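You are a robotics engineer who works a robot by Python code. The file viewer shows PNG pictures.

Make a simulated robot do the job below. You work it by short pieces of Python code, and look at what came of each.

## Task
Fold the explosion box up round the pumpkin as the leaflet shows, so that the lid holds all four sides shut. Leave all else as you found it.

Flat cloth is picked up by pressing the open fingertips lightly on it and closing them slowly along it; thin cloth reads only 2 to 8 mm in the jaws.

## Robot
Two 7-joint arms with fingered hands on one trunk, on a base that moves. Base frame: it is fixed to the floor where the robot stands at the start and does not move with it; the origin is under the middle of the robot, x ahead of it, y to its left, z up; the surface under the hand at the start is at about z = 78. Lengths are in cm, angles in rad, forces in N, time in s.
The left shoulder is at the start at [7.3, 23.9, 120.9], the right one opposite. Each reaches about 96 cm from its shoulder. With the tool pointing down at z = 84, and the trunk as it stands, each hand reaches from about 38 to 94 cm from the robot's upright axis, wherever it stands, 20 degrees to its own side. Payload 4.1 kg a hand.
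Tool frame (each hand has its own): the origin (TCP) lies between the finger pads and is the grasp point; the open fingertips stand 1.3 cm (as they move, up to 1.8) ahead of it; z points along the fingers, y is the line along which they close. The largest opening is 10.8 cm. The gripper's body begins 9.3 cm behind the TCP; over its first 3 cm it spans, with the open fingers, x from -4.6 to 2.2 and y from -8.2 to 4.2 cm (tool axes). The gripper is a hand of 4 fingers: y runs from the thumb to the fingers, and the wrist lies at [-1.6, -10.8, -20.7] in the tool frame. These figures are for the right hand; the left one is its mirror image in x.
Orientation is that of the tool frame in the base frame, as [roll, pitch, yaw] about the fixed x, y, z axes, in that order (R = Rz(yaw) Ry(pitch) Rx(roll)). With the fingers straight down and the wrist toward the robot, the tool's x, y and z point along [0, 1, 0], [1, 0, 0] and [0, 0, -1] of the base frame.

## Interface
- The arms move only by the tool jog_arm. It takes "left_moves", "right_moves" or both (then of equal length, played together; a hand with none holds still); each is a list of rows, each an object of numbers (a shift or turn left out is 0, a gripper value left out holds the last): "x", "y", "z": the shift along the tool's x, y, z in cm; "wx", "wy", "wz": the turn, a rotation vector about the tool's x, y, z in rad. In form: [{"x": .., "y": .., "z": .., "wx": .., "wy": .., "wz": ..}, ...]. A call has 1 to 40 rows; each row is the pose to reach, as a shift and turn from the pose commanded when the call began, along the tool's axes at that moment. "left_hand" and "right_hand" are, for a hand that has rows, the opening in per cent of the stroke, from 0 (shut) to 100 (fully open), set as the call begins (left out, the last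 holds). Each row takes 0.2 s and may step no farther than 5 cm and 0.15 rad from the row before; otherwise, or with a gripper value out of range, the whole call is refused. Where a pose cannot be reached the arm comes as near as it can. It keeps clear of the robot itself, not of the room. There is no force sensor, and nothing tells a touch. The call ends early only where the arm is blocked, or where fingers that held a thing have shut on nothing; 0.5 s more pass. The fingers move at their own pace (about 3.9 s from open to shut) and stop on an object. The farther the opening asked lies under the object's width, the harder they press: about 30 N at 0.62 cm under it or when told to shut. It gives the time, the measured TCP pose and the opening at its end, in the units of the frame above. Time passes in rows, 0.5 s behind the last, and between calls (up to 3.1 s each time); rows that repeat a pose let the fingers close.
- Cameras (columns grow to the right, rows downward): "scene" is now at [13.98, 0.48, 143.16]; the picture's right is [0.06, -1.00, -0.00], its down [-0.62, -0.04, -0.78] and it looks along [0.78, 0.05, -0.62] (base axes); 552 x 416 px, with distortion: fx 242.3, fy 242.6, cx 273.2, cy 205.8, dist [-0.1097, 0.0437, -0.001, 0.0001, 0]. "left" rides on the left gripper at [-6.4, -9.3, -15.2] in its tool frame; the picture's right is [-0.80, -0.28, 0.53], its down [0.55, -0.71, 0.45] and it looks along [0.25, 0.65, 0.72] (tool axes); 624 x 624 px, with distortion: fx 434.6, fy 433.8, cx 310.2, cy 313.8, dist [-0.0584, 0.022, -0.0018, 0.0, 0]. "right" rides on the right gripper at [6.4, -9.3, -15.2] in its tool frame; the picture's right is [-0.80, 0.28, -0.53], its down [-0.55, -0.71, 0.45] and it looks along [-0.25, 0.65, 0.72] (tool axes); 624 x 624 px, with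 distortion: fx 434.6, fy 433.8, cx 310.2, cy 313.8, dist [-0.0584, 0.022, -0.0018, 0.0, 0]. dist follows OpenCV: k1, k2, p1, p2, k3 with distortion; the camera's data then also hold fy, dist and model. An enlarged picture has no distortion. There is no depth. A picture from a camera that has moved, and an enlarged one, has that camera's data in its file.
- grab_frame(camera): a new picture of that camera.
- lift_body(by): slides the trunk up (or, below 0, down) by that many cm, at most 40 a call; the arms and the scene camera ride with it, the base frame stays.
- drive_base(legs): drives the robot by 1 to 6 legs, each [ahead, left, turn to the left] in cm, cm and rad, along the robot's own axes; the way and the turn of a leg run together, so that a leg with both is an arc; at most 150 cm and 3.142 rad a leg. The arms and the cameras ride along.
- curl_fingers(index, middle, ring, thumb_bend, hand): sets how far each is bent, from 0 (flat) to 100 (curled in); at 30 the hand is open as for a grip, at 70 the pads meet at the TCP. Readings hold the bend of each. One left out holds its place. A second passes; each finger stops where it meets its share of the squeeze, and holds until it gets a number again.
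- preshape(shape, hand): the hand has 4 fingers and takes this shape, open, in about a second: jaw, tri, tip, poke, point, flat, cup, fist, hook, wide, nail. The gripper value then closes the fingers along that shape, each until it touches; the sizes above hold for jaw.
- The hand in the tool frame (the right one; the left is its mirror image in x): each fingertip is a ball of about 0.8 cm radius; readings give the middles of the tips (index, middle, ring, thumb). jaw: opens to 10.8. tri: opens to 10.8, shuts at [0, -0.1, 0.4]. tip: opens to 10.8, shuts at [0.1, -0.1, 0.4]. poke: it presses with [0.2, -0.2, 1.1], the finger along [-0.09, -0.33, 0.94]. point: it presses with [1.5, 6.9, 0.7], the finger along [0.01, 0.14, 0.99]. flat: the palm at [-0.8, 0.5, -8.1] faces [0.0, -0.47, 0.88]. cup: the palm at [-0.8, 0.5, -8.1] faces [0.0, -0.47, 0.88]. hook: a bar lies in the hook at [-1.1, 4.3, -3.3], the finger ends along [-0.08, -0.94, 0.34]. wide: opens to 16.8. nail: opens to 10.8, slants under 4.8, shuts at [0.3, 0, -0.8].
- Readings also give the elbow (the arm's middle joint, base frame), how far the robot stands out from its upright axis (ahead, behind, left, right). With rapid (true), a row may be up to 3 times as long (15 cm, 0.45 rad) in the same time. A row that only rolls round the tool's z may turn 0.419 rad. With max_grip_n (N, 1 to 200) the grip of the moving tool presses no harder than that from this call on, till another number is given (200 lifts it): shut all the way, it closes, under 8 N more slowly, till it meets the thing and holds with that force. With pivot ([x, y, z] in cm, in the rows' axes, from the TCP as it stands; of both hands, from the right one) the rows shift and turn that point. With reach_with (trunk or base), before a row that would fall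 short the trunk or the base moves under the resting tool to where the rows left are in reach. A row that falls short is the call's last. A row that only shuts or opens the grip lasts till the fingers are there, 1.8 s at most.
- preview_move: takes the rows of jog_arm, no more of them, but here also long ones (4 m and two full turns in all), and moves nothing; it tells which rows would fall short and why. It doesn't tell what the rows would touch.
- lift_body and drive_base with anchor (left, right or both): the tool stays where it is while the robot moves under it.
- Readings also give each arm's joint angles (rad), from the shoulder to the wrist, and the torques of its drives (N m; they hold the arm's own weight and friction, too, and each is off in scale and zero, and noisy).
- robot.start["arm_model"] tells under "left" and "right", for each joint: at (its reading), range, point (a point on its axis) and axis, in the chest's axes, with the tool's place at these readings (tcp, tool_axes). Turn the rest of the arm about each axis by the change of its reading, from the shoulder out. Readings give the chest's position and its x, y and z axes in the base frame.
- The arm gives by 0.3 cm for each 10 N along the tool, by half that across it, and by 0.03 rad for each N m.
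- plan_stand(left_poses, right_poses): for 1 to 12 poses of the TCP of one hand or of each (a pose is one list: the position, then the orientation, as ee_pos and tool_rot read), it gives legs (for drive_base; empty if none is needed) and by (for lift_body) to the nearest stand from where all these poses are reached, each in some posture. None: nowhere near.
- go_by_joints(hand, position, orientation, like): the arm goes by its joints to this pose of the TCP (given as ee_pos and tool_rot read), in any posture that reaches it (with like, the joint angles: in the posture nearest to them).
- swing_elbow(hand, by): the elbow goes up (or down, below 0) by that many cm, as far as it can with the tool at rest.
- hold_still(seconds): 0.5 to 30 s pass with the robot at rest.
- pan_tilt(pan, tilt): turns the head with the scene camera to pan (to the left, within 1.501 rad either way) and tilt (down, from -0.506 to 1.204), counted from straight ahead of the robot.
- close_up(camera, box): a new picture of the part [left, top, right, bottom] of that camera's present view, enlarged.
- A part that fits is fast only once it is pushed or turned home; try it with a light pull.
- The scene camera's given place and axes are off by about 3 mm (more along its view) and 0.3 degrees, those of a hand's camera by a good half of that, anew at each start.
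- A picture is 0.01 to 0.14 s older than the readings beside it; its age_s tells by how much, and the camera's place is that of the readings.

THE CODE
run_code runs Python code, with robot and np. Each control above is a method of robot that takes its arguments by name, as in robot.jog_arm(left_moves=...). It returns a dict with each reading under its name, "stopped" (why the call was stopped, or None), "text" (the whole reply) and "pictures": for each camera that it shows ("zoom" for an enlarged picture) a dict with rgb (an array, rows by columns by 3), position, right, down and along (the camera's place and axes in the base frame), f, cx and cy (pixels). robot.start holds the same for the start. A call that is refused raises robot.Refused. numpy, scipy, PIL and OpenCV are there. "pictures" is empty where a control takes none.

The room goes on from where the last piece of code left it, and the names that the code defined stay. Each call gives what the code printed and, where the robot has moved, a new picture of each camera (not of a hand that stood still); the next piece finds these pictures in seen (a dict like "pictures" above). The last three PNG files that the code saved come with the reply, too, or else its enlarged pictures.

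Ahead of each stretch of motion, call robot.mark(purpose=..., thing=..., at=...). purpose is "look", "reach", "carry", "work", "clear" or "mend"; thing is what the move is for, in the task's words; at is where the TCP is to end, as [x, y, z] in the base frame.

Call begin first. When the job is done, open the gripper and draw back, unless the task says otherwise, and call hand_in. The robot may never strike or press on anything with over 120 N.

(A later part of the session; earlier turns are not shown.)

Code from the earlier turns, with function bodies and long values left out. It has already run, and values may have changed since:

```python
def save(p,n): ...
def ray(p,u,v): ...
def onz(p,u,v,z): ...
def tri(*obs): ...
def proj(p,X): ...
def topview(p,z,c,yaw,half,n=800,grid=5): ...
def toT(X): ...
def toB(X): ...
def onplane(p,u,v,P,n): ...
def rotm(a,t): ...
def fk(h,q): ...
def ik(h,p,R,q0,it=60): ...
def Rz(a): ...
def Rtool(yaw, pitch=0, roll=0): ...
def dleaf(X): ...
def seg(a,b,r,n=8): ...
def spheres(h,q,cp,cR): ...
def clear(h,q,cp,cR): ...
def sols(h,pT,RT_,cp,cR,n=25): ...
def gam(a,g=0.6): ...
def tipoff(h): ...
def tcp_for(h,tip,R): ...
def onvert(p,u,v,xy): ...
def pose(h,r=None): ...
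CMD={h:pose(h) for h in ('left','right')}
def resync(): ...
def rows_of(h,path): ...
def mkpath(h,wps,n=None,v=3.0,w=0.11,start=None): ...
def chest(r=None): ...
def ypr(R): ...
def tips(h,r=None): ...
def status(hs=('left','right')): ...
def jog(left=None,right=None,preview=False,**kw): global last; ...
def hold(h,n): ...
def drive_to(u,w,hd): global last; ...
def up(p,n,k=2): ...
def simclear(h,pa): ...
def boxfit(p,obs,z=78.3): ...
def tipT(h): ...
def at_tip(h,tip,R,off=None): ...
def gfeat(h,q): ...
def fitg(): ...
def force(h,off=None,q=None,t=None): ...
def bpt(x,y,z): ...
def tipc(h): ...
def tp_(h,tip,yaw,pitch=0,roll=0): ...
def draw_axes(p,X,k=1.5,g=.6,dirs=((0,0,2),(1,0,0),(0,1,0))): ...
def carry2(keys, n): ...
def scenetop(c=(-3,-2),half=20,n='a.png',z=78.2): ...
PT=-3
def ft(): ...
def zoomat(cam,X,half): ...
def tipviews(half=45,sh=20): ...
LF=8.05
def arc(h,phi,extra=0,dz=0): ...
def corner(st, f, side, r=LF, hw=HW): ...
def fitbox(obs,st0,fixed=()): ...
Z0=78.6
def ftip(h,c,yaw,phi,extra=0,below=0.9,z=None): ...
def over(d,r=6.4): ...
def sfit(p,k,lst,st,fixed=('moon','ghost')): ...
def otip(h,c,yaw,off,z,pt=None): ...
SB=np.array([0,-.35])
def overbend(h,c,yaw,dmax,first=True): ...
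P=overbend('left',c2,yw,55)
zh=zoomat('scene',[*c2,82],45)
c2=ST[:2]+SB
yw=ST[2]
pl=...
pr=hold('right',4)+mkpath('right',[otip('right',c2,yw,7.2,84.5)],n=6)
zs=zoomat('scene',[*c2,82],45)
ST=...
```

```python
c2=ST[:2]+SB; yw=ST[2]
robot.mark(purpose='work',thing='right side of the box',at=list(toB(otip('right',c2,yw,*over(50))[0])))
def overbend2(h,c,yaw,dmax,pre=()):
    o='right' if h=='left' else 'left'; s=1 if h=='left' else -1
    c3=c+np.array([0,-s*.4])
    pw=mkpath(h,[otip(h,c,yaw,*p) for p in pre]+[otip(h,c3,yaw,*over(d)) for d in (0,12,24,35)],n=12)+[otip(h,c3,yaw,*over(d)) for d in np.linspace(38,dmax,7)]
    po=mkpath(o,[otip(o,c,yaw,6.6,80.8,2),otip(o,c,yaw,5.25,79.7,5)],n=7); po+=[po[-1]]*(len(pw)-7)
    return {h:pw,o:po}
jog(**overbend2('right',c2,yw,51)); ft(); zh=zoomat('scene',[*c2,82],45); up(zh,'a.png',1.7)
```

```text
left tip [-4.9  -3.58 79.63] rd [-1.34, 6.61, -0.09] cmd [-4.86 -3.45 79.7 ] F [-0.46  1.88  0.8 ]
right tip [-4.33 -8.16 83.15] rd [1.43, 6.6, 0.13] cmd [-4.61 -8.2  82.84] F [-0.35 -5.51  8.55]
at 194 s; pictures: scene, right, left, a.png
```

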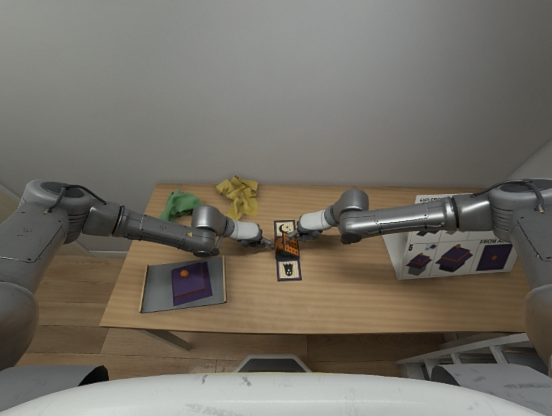

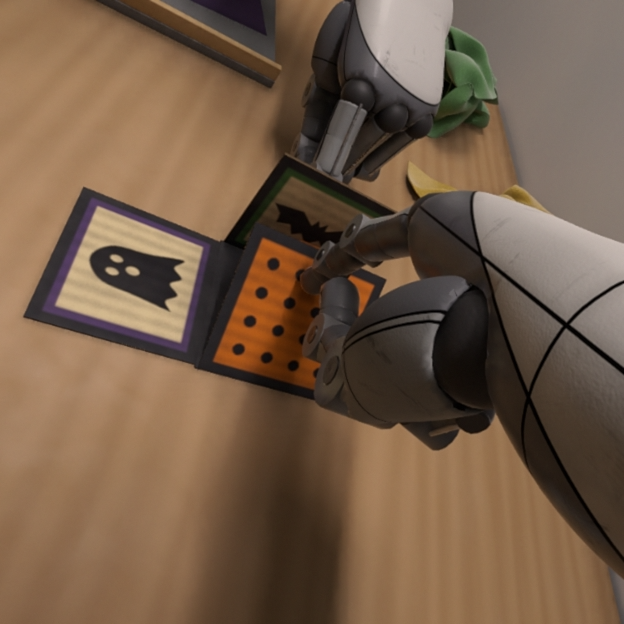

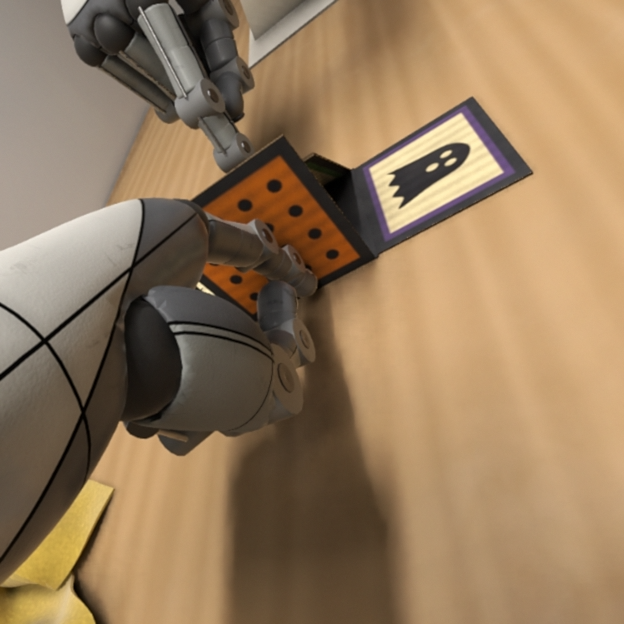

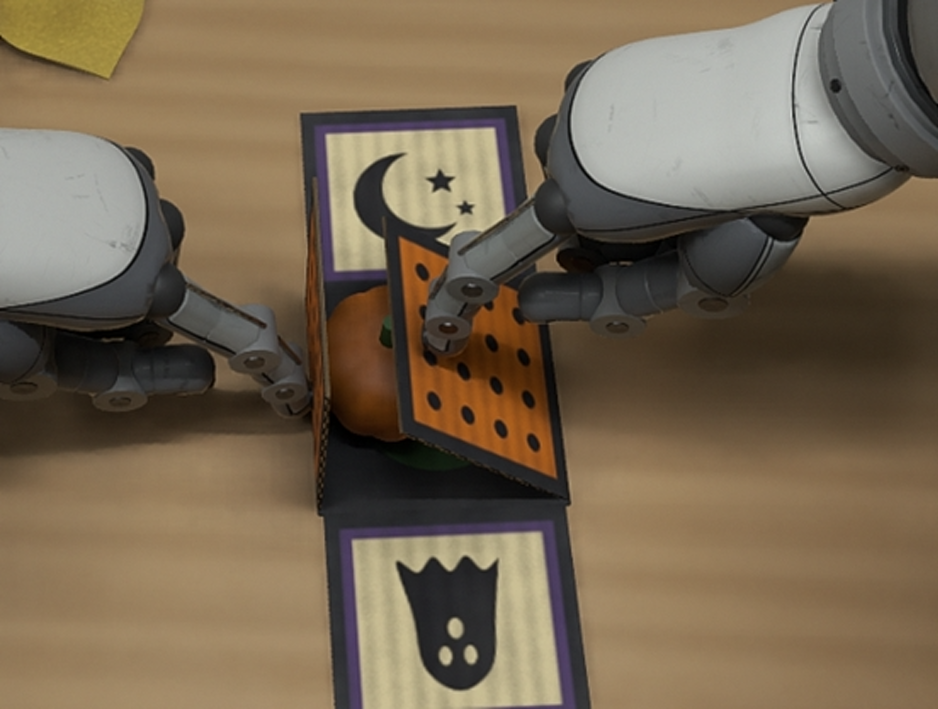

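```python
jog(left=mkpath('left',[otip('left',c2,yw,7.6,80.2,3)],n=5))
last=robot.hold_still(seconds=8); ft(); zh=zoomat('scene',[*c2,82],45); up(zh,'a.png',1.7)
```

```text
left tip [-4.87 -1.14 80.18] rd [-1.45, 6.69, 0.04] cmd [-4.98 -1.11 80.2 ] F [-0.84  0.41  0.55]
right tip [-4.4  -8.13 82.71] rd [1.51, 6.69, 0.05] cmd [-4.61 -8.2  82.84] F [ 0.49 -0.22  0.43]
at 203 s; pictures: scene, right, left, a.png
```

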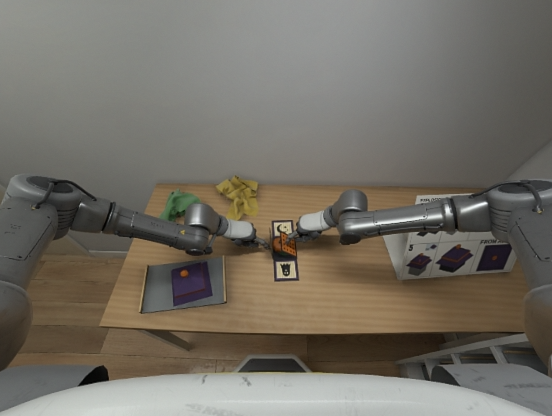

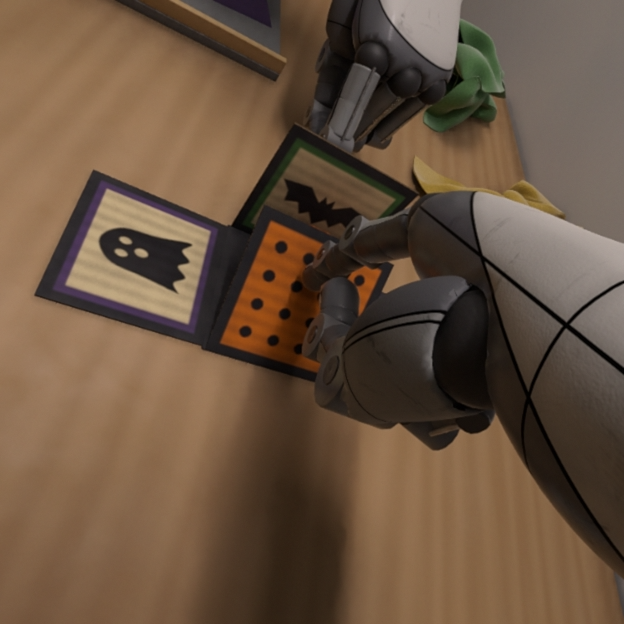

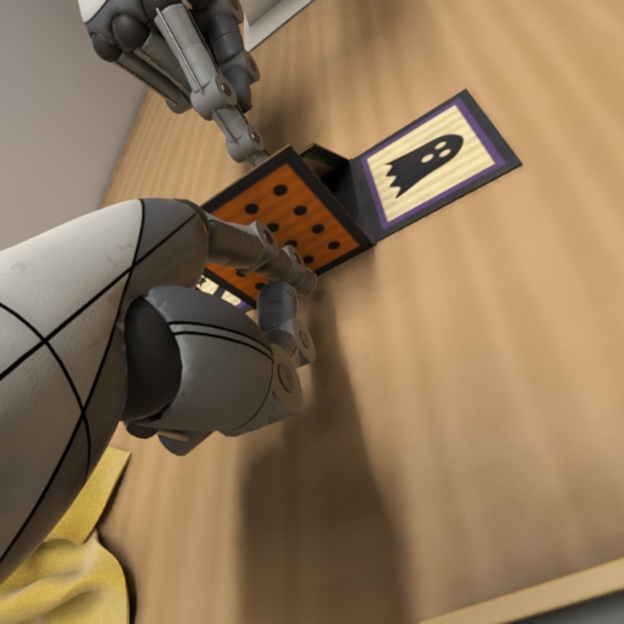

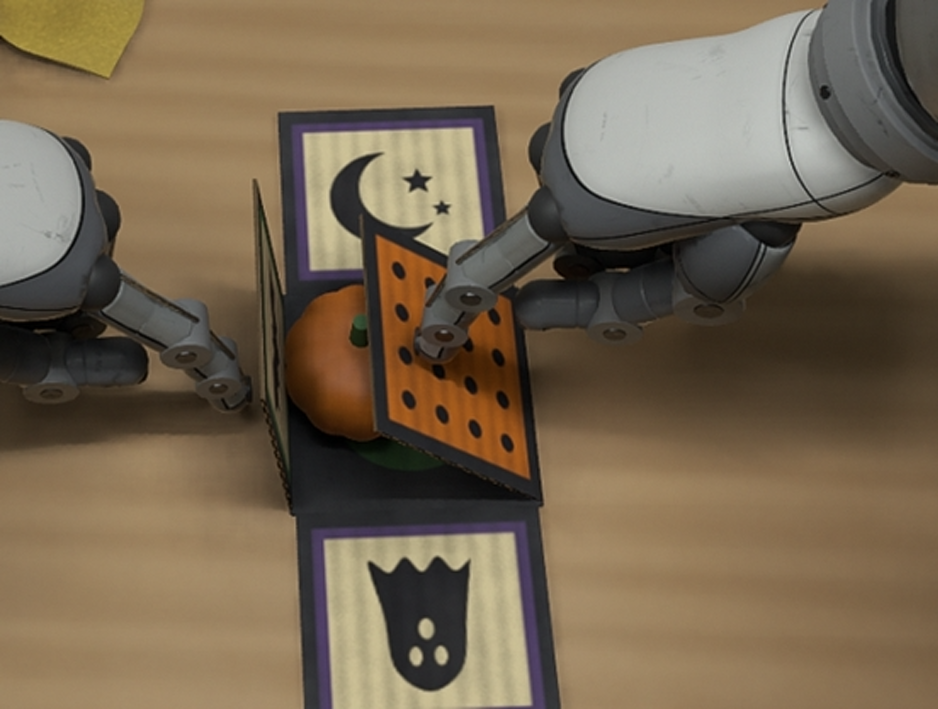

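```python
ST=sfit(zh,1.7,[('bat',1,LF,263,401),('bat',-1,LF,255,178),('bat',1,0,293,516),('cat',1,LF,361,215),('cat',-1,LF,376,431),('cat',-1,0,542,505),('moon',1,LF,278,112),('moon',-1,LF,494,105)],[*ST[:3],0,86,0,134])
p,R=CMD['right']
jog(right=mkpath('right',[(p+[0,-.05,-.75],R)],n=7)); ft()
last=robot.hold_still(seconds=6); ft(); zh=zoomat('scene',[*c2,82],45); up(zh,'a.png',1.7)
```

```text
box [-4.16 -6.91  2.87] {'moon': -0.1, 'bat': 83.7, 'ghost': 0.0, 'cat': 136.3} bias [ 0.    0.   -0.07] cost 1.6
left tip [-4.89 -1.15 80.19] rd [-1.45, 6.69, 0.04] cmd [-4.98 -1.11 80.2 ] F [-0.95  0.99  0.73]
right tip [-4.33 -8.13 82.14] rd [1.51, 6.81, 0.04] cmd [-4.61 -8.25 82.09] F [ 1.82 -1.41  3.89]
left tip [-4.86 -1.14 80.18] rd [-1.45, 6.69, 0.04] cmd [-4.98 -1.11 80.2 ] F [-0.28  0.03  0.08]
right tip [-4.41 -8.22 82.1 ] rd [1.51, 6.81, 0.04] cmd [-4.61 -8.25 82.09] F [ 1.14 -0.08 -0.16]
at 211 s; pictures: scene, right, a.png
```

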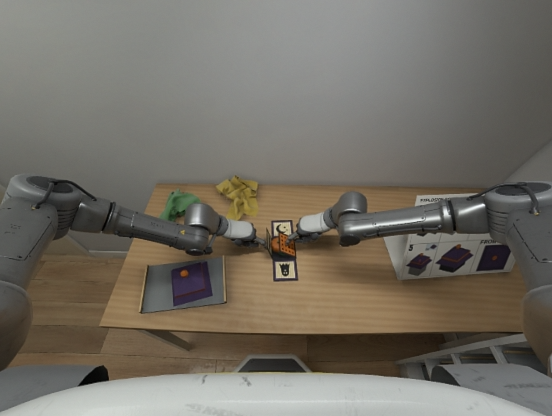

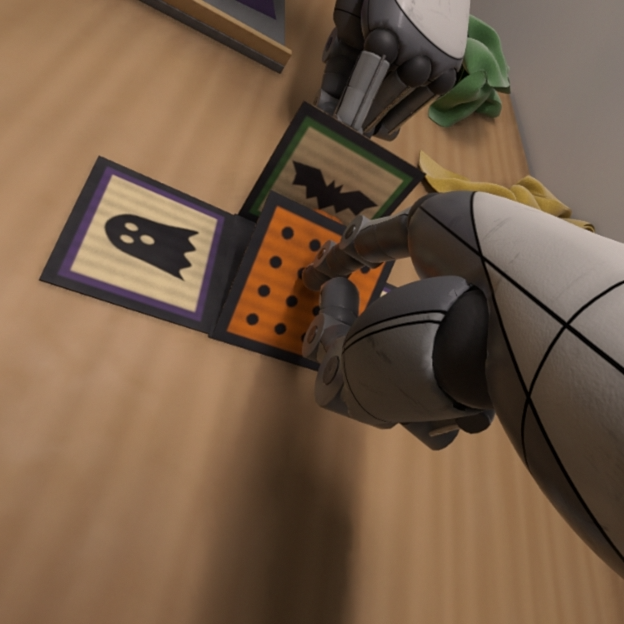

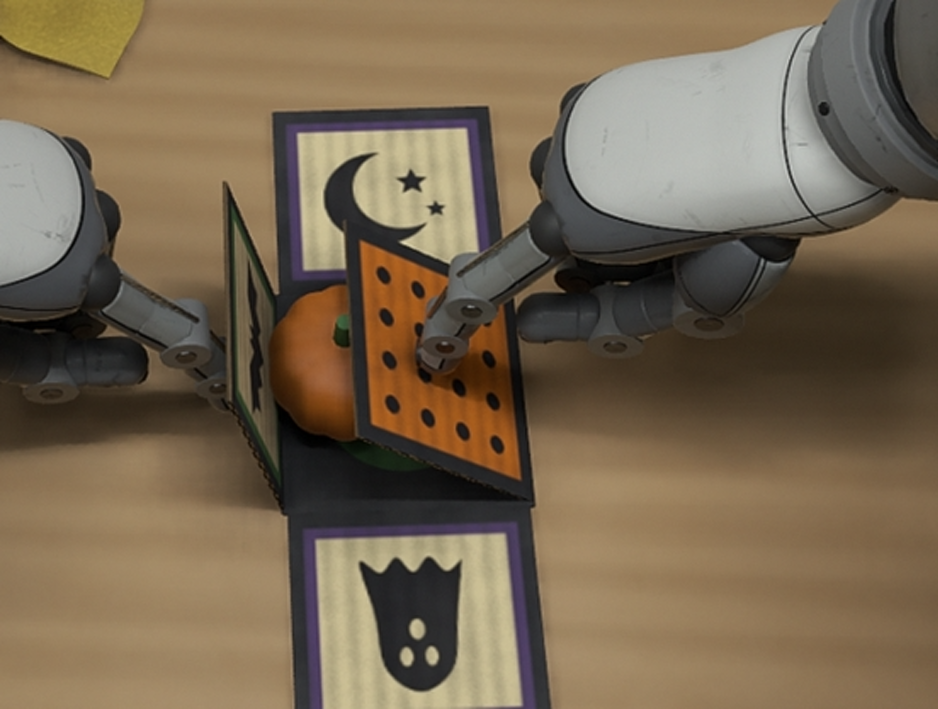

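```python
ST=sfit(zh,1.7,[('bat',1,LF,230,403),('bat',-1,LF,226,180),('bat',1,0,284,516),('cat',1,LF,346,221),('cat',-1,LF,357,438),('cat',-1,0,535,506),('moon',1,LF,272,112),('moon',-1,LF,488,106)],[*ST[:3],0,78,0,140])
c2=ST[:2]+SB; yw=ST[2]
robot.mark(purpose='work',thing='pumpkin to the middle of the box',at=list(toB(otip('left',c2,yw,*over(30))[0])))
pr=mkpath('right',[otip('right',c2,yw,3.4,83.6),otip('right',c2,yw,6.4,83.5),otip('right',c2,yw,6.3,81,2),otip('right',c2,yw,5.4,79.7,5)],n=11)
pl=mkpath('left',[otip('left',c2,yw,7.2,84.6)],n=7)
pl+=mkpath('left',[otip('left',c2+[0,-.3],yw,*over(d)) for d in (0,12,22,30)],n=12,start=pl[-1]); pr+=[pr[-1]]*(len(pl)-len(pr))
jog(left=pl,right=pr); ft(); zh=zoomat('scene',[*c2,82],45); up(zh,'a.png',1.7)
```

```text
box [-4.2  -6.64  2.63] {'moon': -0.1, 'bat': 78.4, 'ghost': 0.0, 'cat': 139.5} bias [ 0.    0.   -0.04] cost 1.7
left tip [-4.42 -5.61 84.16] rd [-1.45, 6.69, 0.04] cmd [-4.53 -5.59 84.32] F [-1.17  1.2   1.  ]
right tip [ -3.92 -12.33  79.69] rd [1.43, 6.84, 0.05] cmd [ -4.2  -12.39  79.7 ] F [ 0.84  0.44 -1.43]
at 215 s; pictures: scene, right, left, a.png
```

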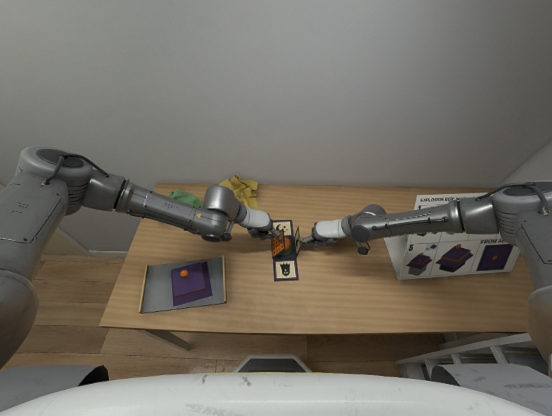

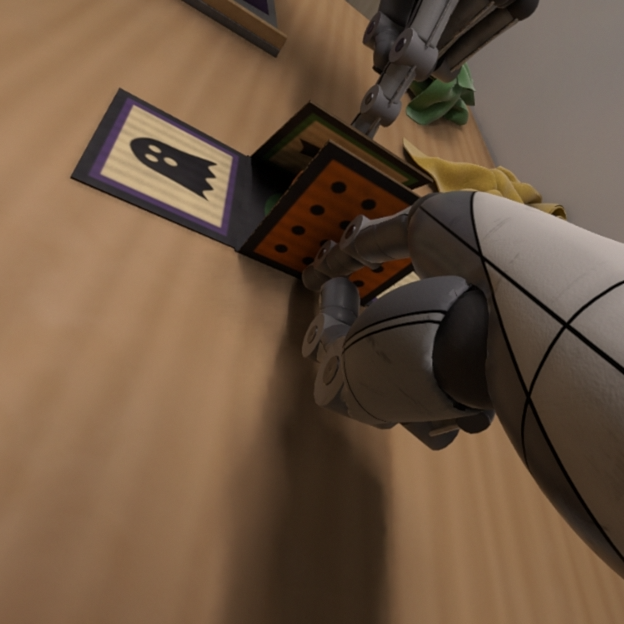

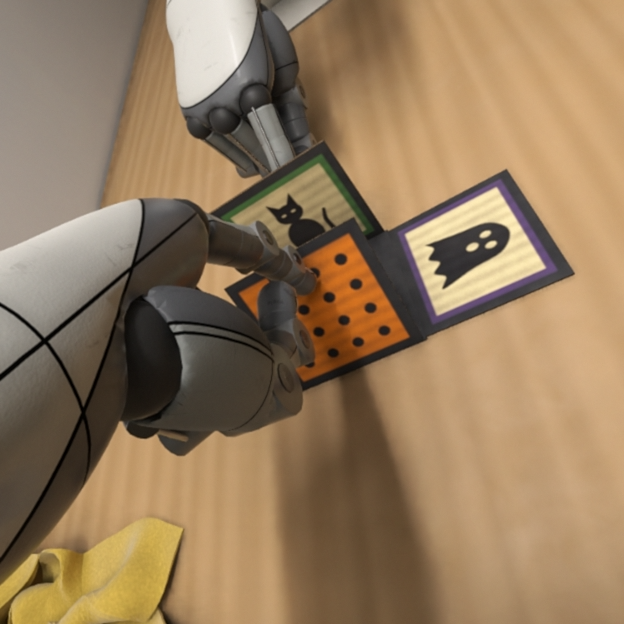

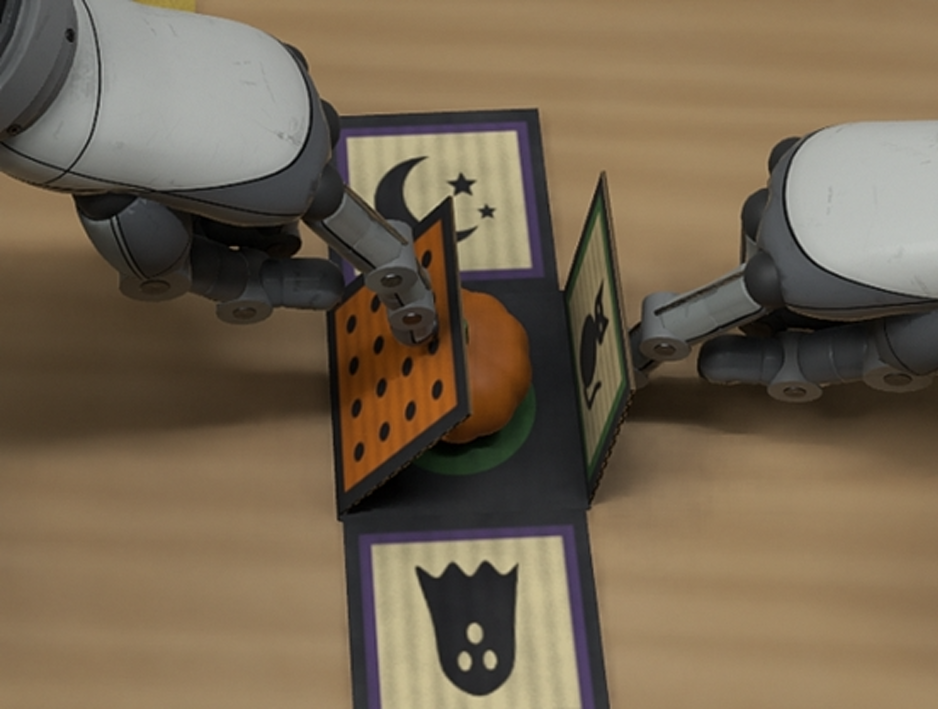

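```python
ST=sfit(zh,1.7,[('bat',1,LF,469,414),('bat',-1,LF,452,196),('bat',1,0,339,520),('cat',1,LF,602,170),('cat',-1,LF,629,389),('cat',-1,0,588,509),('cat',1,0,560,290),('moon',-1,LF,539,108)],[*ST[:3],0,118,0,82])
bc=ST[:2]+SB; by=ST[2]
eL=tp_('left',bpt(9.9,0.3,78.5),-72,0); eR=tp_('right',bpt(-9.9,-.3,78.42),48,0)
robot.mark(purpose='reach',thing='explosion box',at=list(toB(eR[0])))
pl=mkpath('left',[otip('left',bc,by,4.5,85.3),otip('left',bc,by,6.8,85.3),tp_('left',bpt(7,6.3,83.5),-74,-2),tp_('left',bpt(9.9,.8,80.8),-72,0),eL],n=19)
pr=hold('right',3)+mkpath('right',[otip('right',bc,by,8,81,2),tp_('right',bpt(-8.5,-7.5,81.5),58,0),tp_('right',bpt(-9.9,-.8,80.6),48,0),eR],n=16)
print(simclear('right',pr)[0].min())
jog(left=pl,right=pr); ft(); status(); zh=zoomat('scene',[*bc,82],50); up(zh,'a.png',1.7)
```

```text
box [-4.07 -6.66  3.09] {'moon': -0.1, 'bat': 122.0, 'ghost': 0.0, 'cat': 84.9} bias [ 0.    0.   -0.09] cost 4.0
4.664757483108061
left tip [ 5.99 -6.53 78.62] rd [-1.54, 6.78, 0.02] cmd [ 5.8  -6.18 78.5 ] F [ 0.9  -0.19  2.61]
right tip [-13.92  -7.79  78.57] rd [1.34, 6.92, -0.02] cmd [-13.94  -7.84  78.42] F [-1.09 -3.05  8.02]
t 219.3 stopped None chest [-58.73  -3.47 135.35] head 0.5
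left p [ 5.32  0.4  78.56] err [ 0.2  -0.35  0.06] ypr [-72.02   0.49  -0.17] w 0.0 point [27.0, 100.0, 100.0, 99.0] 
   q [ 1.35  0.36 -2.37  1.24  1.26  0.22  0.39] elbow [-13.07  23.71 127.34] clr leaf 43.3 wall 17.5 
   tips [[-1.54, 6.78, 0.02], [1.1, -0.83, -6.22], [2.73, -1.03, -6.76], [-1.08, 3.5, -2.99]] tq [21.93, 5.83, 4.94, -2.33, -0.3, 0.24, -0.11]
right p [-17.36 -13.84  78.47] err [0.02 0.06 0.05] ypr [47.96  0.78  0.29] w 10.35 point [27.0, 99.0, 100.0, 99.0] 
   q [ 0.24  0.76 -1.19  1.99  0.14 -0.76  0.57] elbow [-41.47 -50.83 106.98] clr leaf 20.9 wall 40.0 
   tips [[1.34, 6.92, -0.02], [-1.11, -0.85, -6.1], [-2.66, -1.06, -6.8], [1.02, 3.5, -2.98]] tq [6.93, 6.14, 3.02, 4.71, -0.56, -0.16, -0.04]
at 219 s; pictures: scene, right, left, a.png
```

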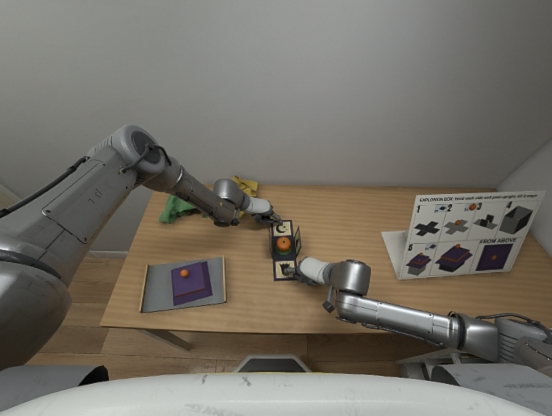

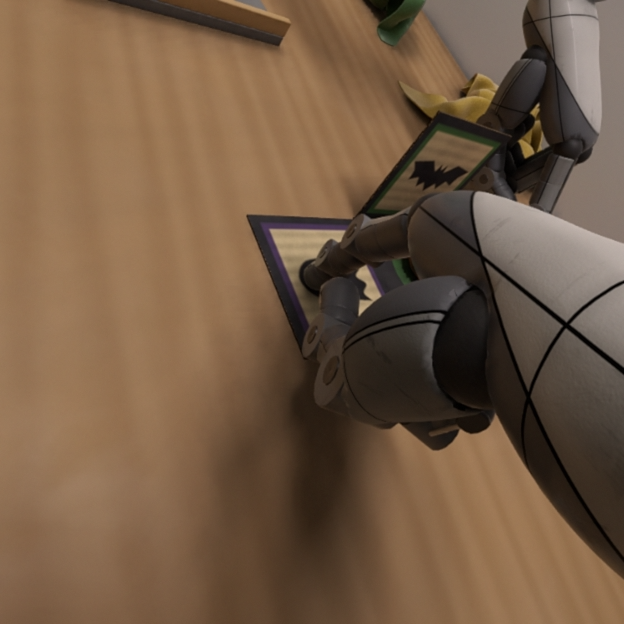

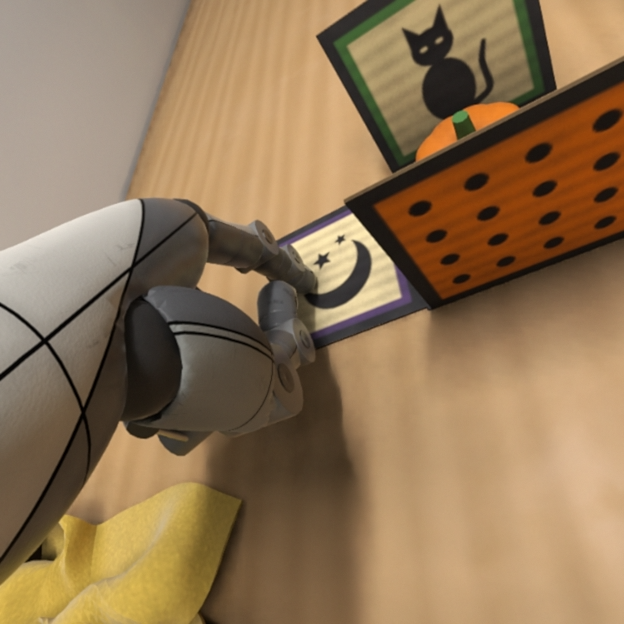

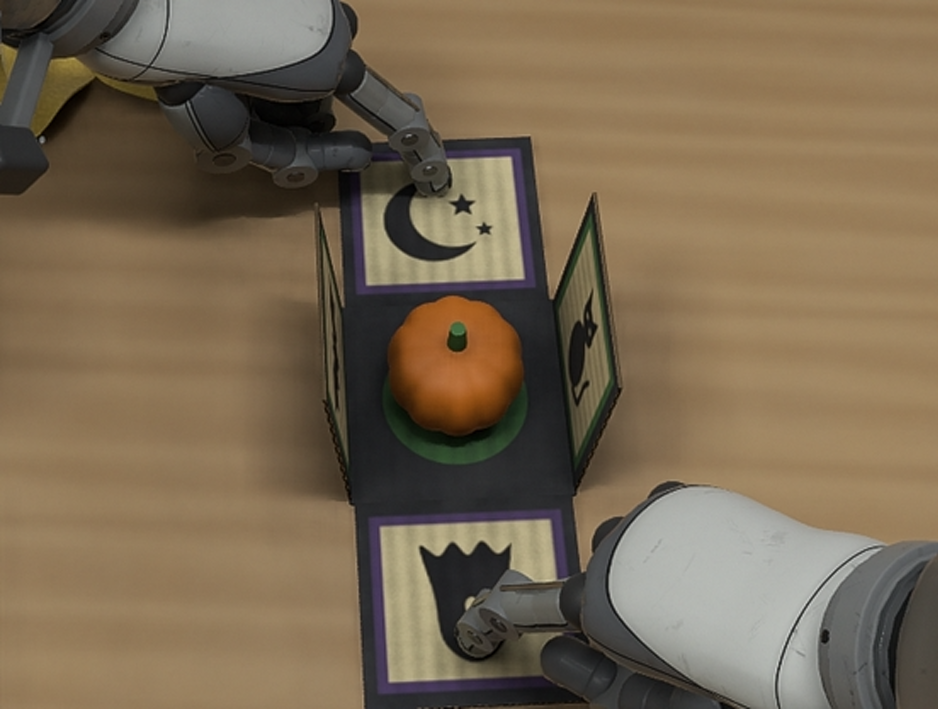

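```python
ST=sfit(zh,1.7,[('bat',1,LF,327,399),('bat',-1,LF,318,203),('bat',1,0,351,504),('cat',1,LF,593,192),('cat',-1,LF,619,388),('cat',-1,0,576,494),('cat',1,0,550,298),('moon',-1,LF,530,136)],[*ST[:3],0,84,0,84])
bc=ST[:2]+SB; by=ST[2]
P2=carry2([(bc[0],bc[1],by,-72,48,0),(-4,-5.3,45,-72,60,0),(-3.6,-2.3,90,-76,74,-1)],20)
P2['left']=[(p-[0,0,.08],R) for p,R in P2['left']]
robot.mark(purpose='carry',thing='explosion box',at=list(toB(P2['right'][-1][0])))
print(simclear('right',P2['right'])[0].min())
jog(**P2); ft(); status(); zs=scenetop()
```

```text
box [-4.08 -6.64  3.27] {'moon': -0.1, 'bat': 84.6, 'ghost': 0.0, 'cat': 83.2} bias [-0.   0.  -0.1] cost 3.4
8.60865492096497
left tip [-3.53  7.37 78.69] rd [-1.55, 6.67, 0.01] cmd [-3.85  7.6  78.42] F [ 1.27 -1.35  6.71]
right tip [ -3.29 -12.08  78.78] rd [1.39, 6.68, -0.05] cmd [ -3.31 -12.2   78.42] F [-3.51 -3.11  8.21]
t 223.9 stopped None chest [-58.56  -3.38 135.44] head 0.5
left p [-3.71 14.33 78.68] err [ 0.33 -0.23  0.14] ypr [-76.09   0.09   0.  ] w 10.35 point [28.0, 100.0, 100.0, 99.0] 
   q [ 1.18  0.8  -2.14  1.61  1.1   0.06  0.07] elbow [-18.61  40.11 127.44] clr leaf 55.0 wall 25.8 
   tips [[-1.55, 6.67, 0.01], [1.1, -0.83, -6.22], [2.73, -1.03, -6.76], [-1.08, 3.5, -2.99]] tq [16.94, 7.6, 3.51, 0.32, -0.44, -0.75, -0.18]
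right p [ -3.67 -19.04  78.75] err [0.07 0.11 0.21] ypr [74.44  0.21  0.29] w 0.0 point [28.0, 99.0, 100.0, 99.0] 
   q [ 1.03  0.84 -1.85  1.66  1.21 -0.16 -0.13] elbow [-20.87 -48.68 123.97] clr leaf 8.8 wall 26.1 
   tips [[1.39, 6.68, -0.05], [-1.09, -0.72, -6.1], [-2.66, -1.06, -6.8], [1.02, 3.5, -2.98]] tq [15.72, 8.08, 6.17, 0.58, -1.14, -0.01, 0.16]
at 224 s; pictures: scene, right, left, a.png
```

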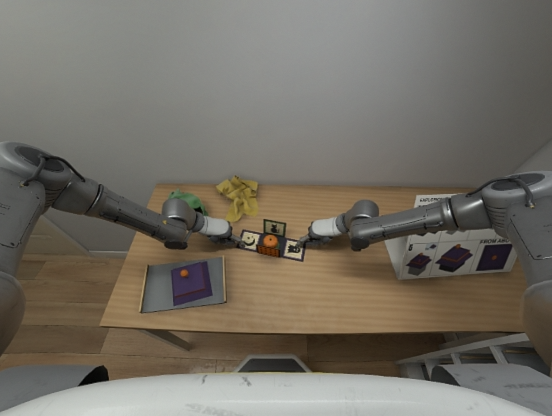

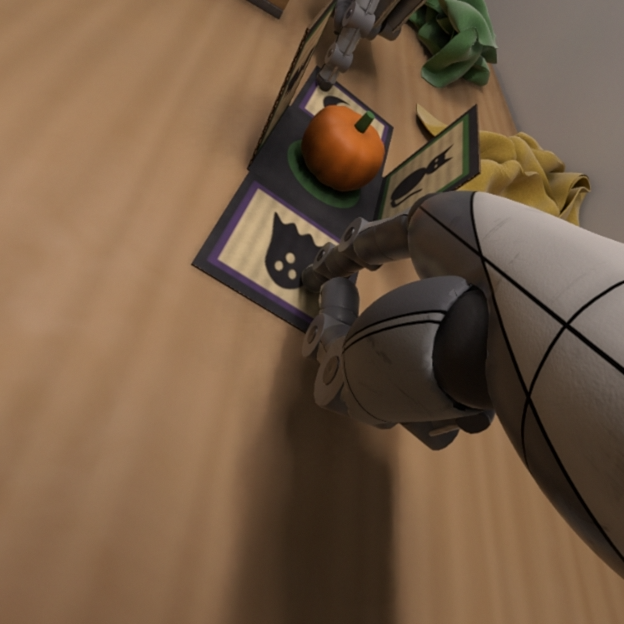

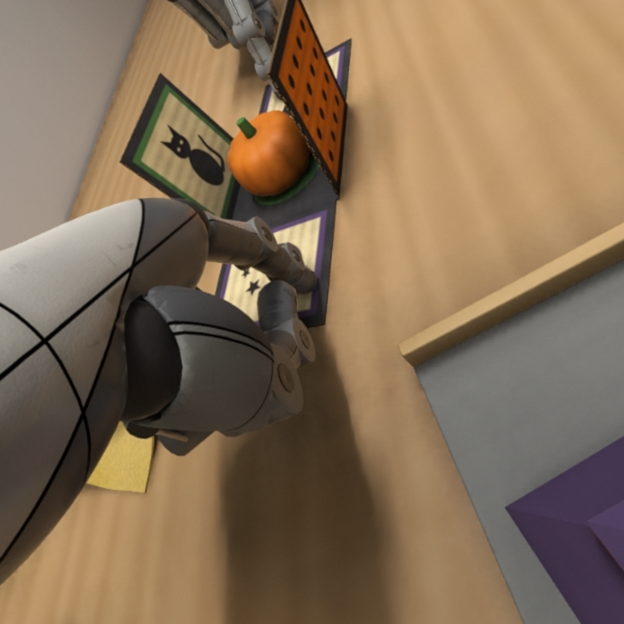

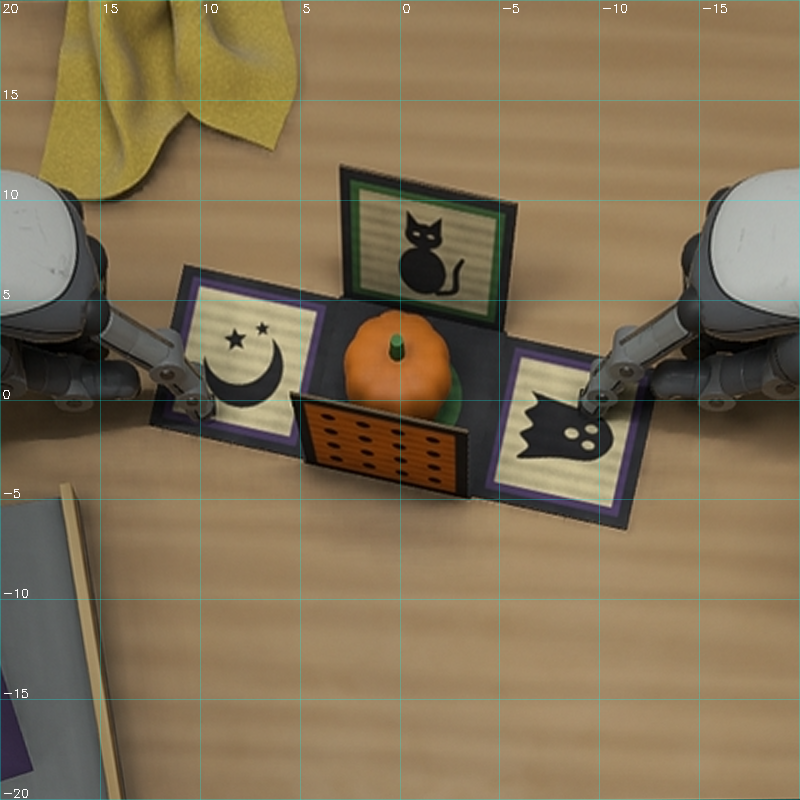

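```python
def topfit(p,lst,st,c=(-3,-2),half=20,z=78.2,fixed=()):
    obs=[]
    for f,s,r,a,b in lst:
        X=[c[0]+half-b/799*2*half,c[1]+half-a/799*2*half,z]; obs.append((p,f,s,r,proj(p,toB(X))[0]))
    return fitbox(obs,st,fixed)
ST=topfit(zs,[('moon',1,LF,149,424),('moon',-1,LF,184,264),('ghost',-1,LF,627,529),('cat',1,LF,341,167),('cat',-1,LF,517,205),('bat',-1,LF,290,392),('bat',1,LF,469,428),('cat',1,0,341,297),('cat',-1,0,507,333)],[-3,-2,78,0,84,0,84],fixed=('moon','ghost'))
c2=ST[:2]+SB; yw=ST[2]-90
Y={'left':-82,'right':66}
def otip(h,c,yaw,off,z,pt=None,du=-.25):
    s=1 if h=='left' else -1; X=np.array([c[0],c[1],z])+Rz(np.radians(yaw))@[du,s*off,0]; return tp_(h,X,Y[h],PT if pt is None else pt)
robot.mark(purpose='reach',thing='the other two sides of the box',at=list(toB(otip('right',c2,yw,13.6,78.3)[0])))
P={}
for h,z in (('left',78.4),('right',78.36)):
    p,R=CMD[h]; a=[(p+[0,0,.5],R),(p+[0,0,1.2],R)]
    P[h]=a+mkpath(h,[otip(h,c2,yw,13.5,79.8),otip(h,c2,yw,13.6,z)],n=8,start=a[-1])
print(simclear('right',P['right'])[0].min())
jog(**P); ft(); V=tipviews(); zs=scenetop(n='c.png')
```

```text
box [-2.82 -2.33 77.62] {'moon': 0.1, 'bat': 83.8, 'ghost': 0.1, 'cat': 83.3} bias [-0.    0.   -0.17] cost 4.4
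7.111135696419477
left tip [ 0.02 10.55 78.59] rd [-1.54, 6.95, 0.01] cmd [-0.15 10.66 78.4 ] F [1.17 0.11 4.57]
right tip [ -5.89 -15.74  78.57] rd [1.38, 6.79, -0.15] cmd [ -5.98 -15.91  78.36] F [ 1.04 -0.59  2.62]
at 226 s; pictures: scene, right, left, a.png, b.png, c.png
```

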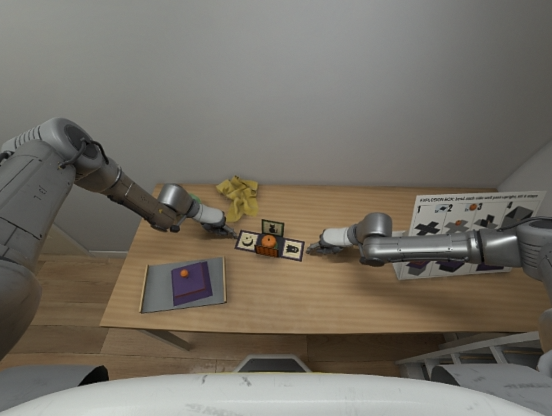

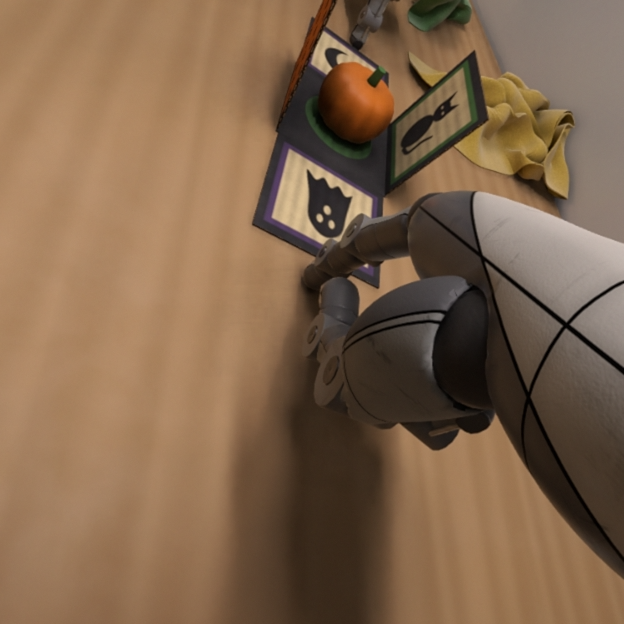

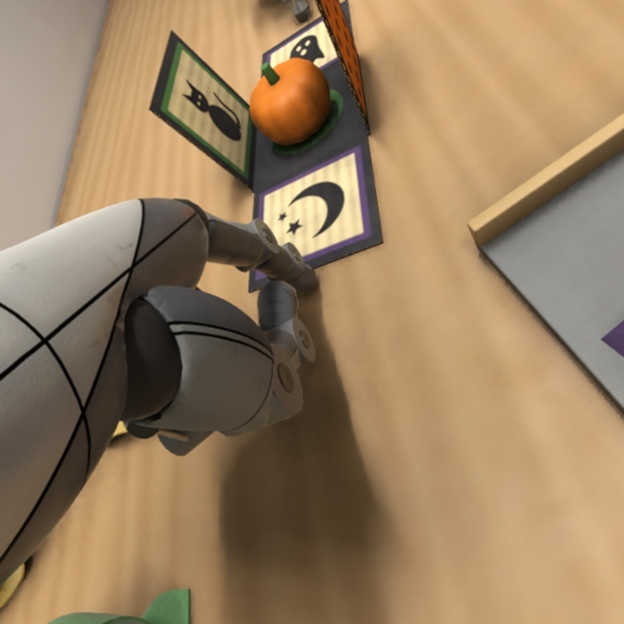

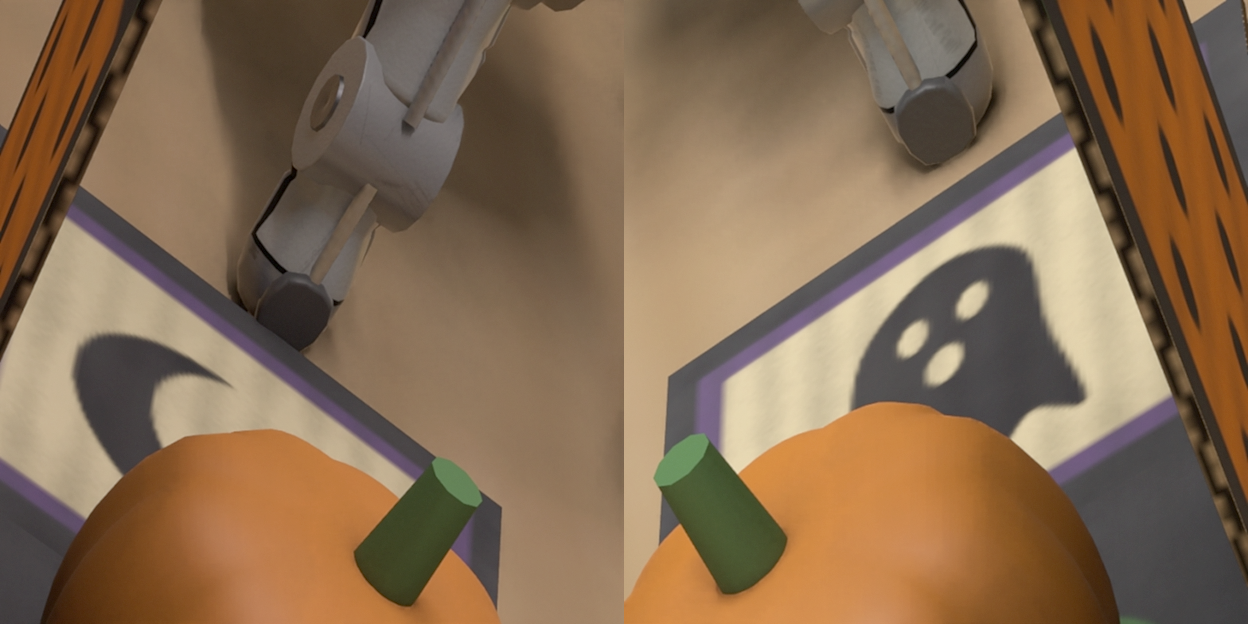

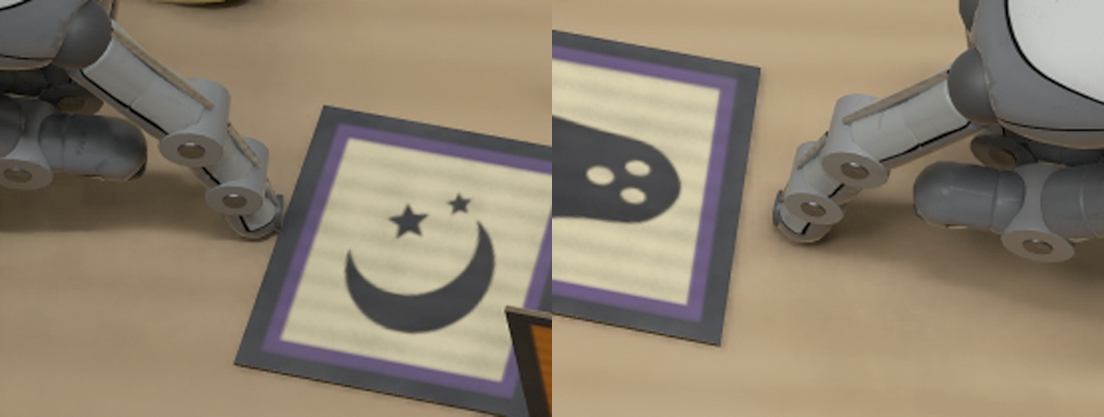

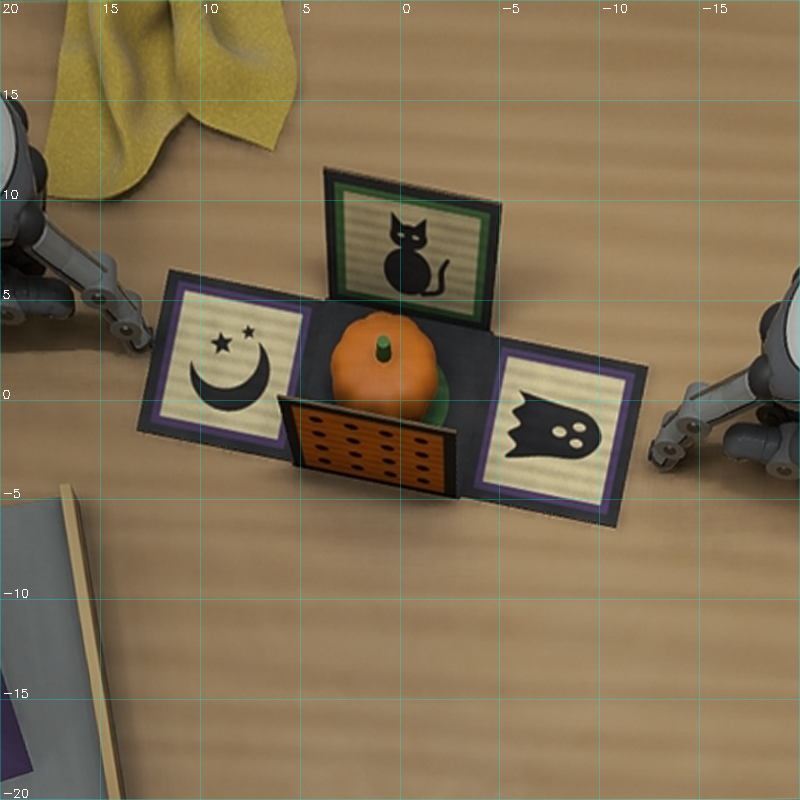

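```python
robot.mark(purpose='work',thing='the other two sides of the box',at=list(toB(otip('right',c2,yw,2,84)[0])))
o0={'left':13.6-.45,'right':13.6-.92}
P={}
for h,z in (('left',78.4),('right',78.36)):
    P[h]=mkpath(h,[otip(h,c2,yw,o0[h],z)],n=4)
    for f,lag,pt in [(0,0,-3),(2,0,-3),(5,0,-3),(8,0,-2.5),(11,.03,-1.5),(14,.12,0),(17,.27,1.5),(20,.45,2.5),(23,.65,3),(26,.8,3)]:
        a=np.radians(f); P[h].append(otip(h,c2,yw,o0[h]-.1-LF*(1-np.cos(a)),Z0+LF*np.sin(a)-lag,pt))
print(simclear('right',P['right'])[0].min())
jog(**P); ft(); V=tipviews(60,26)
```

```text
6.9952065943618935
left tip [-0.3   9.37 81.45] rd [-1.44, 6.52, 0.09] cmd [-0.44  9.32 81.33] F [ 3.21  4.2  -0.38]
right tip [ -5.53 -14.22  81.27] rd [1.41, 6.21, 0.2] cmd [ -5.59 -14.12  81.33] F [ 0.29 -6.    0.12]
at 230 s; pictures: scene, right, left, a.png, b.png
```

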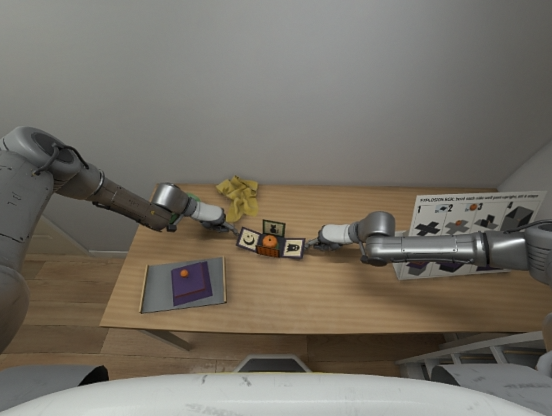

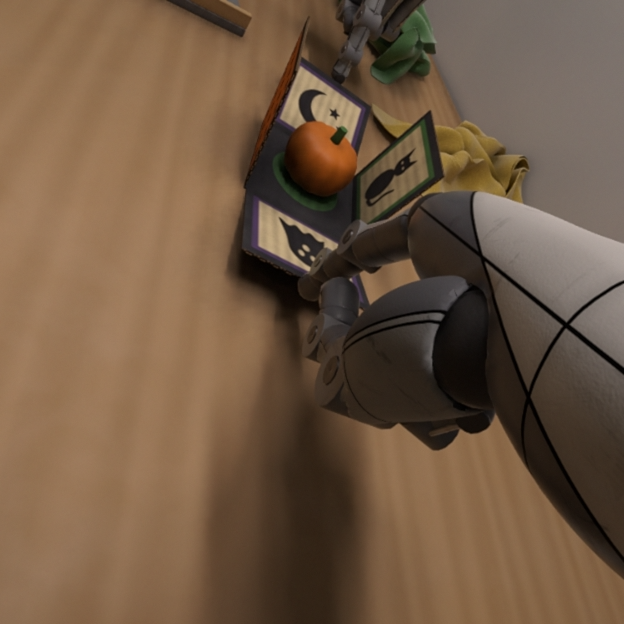

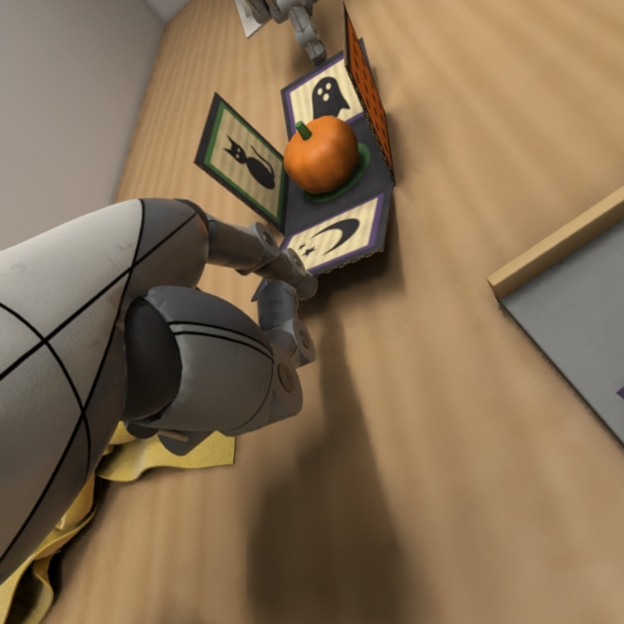

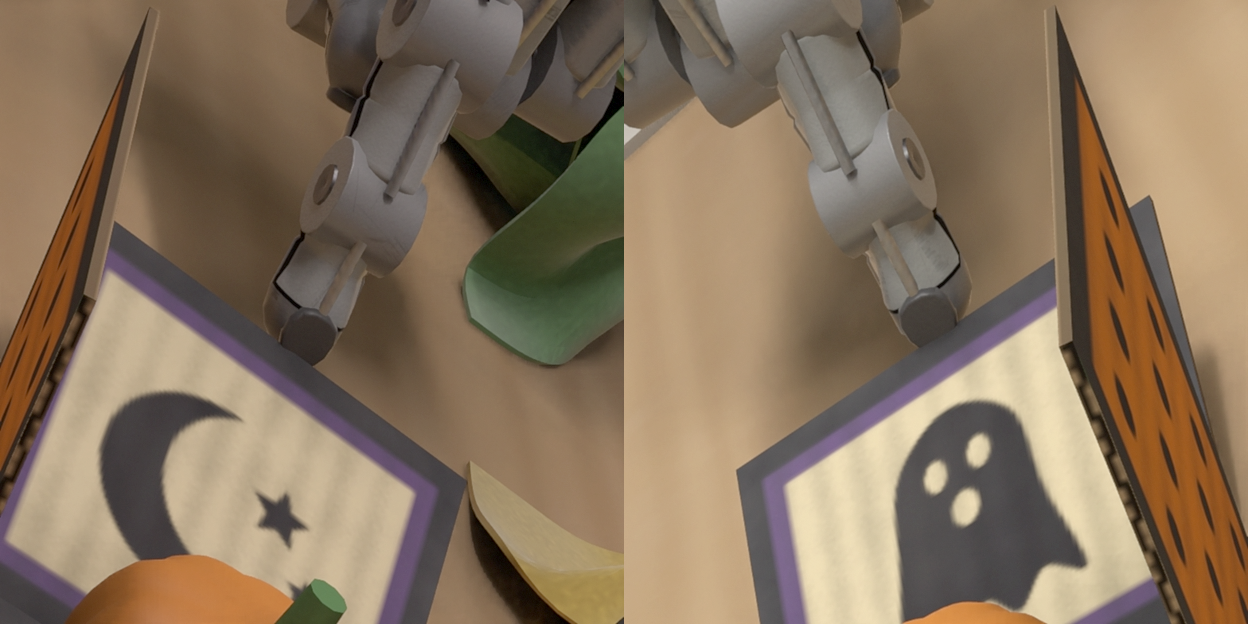

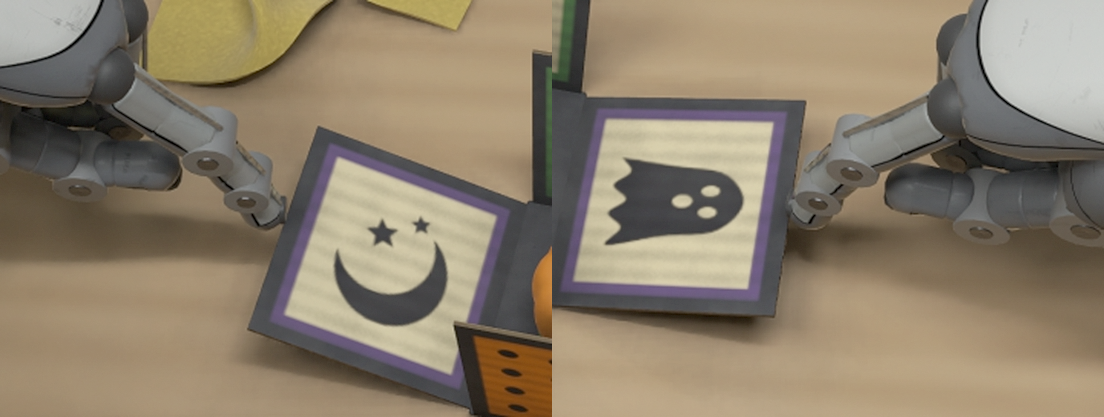

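```python
P={}
for h in Y:
    P[h]=[]
    for f,pt in [(21,2),(24,0),(28,-2),(32,-3.5),(36,-5),(40,-6),(43,-6)]:
        a=np.radians(f); ex=.27
        P[h].append(otip(h,c2,yw,o0[h]-LF*(1-np.cos(a))-ex*np.cos(a),Z0+(LF-ex)*np.sin(a),pt))
jog(**P); ft(); V=tipviews(60,26)
```

```text
left tip [-0.62  7.77 83.85] rd [-1.57, 7.3, -0.33] cmd [-0.75  7.91 83.91] F [ 1.14 -1.12 -1.42]
right tip [ -5.09 -12.68  83.76] rd [1.55, 7.62, -0.43] cmd [ -5.28 -12.71  83.91] F [ 0.95 -0.47  0.34]
at 232 s; pictures: scene, right, left, a.png, b.png
```

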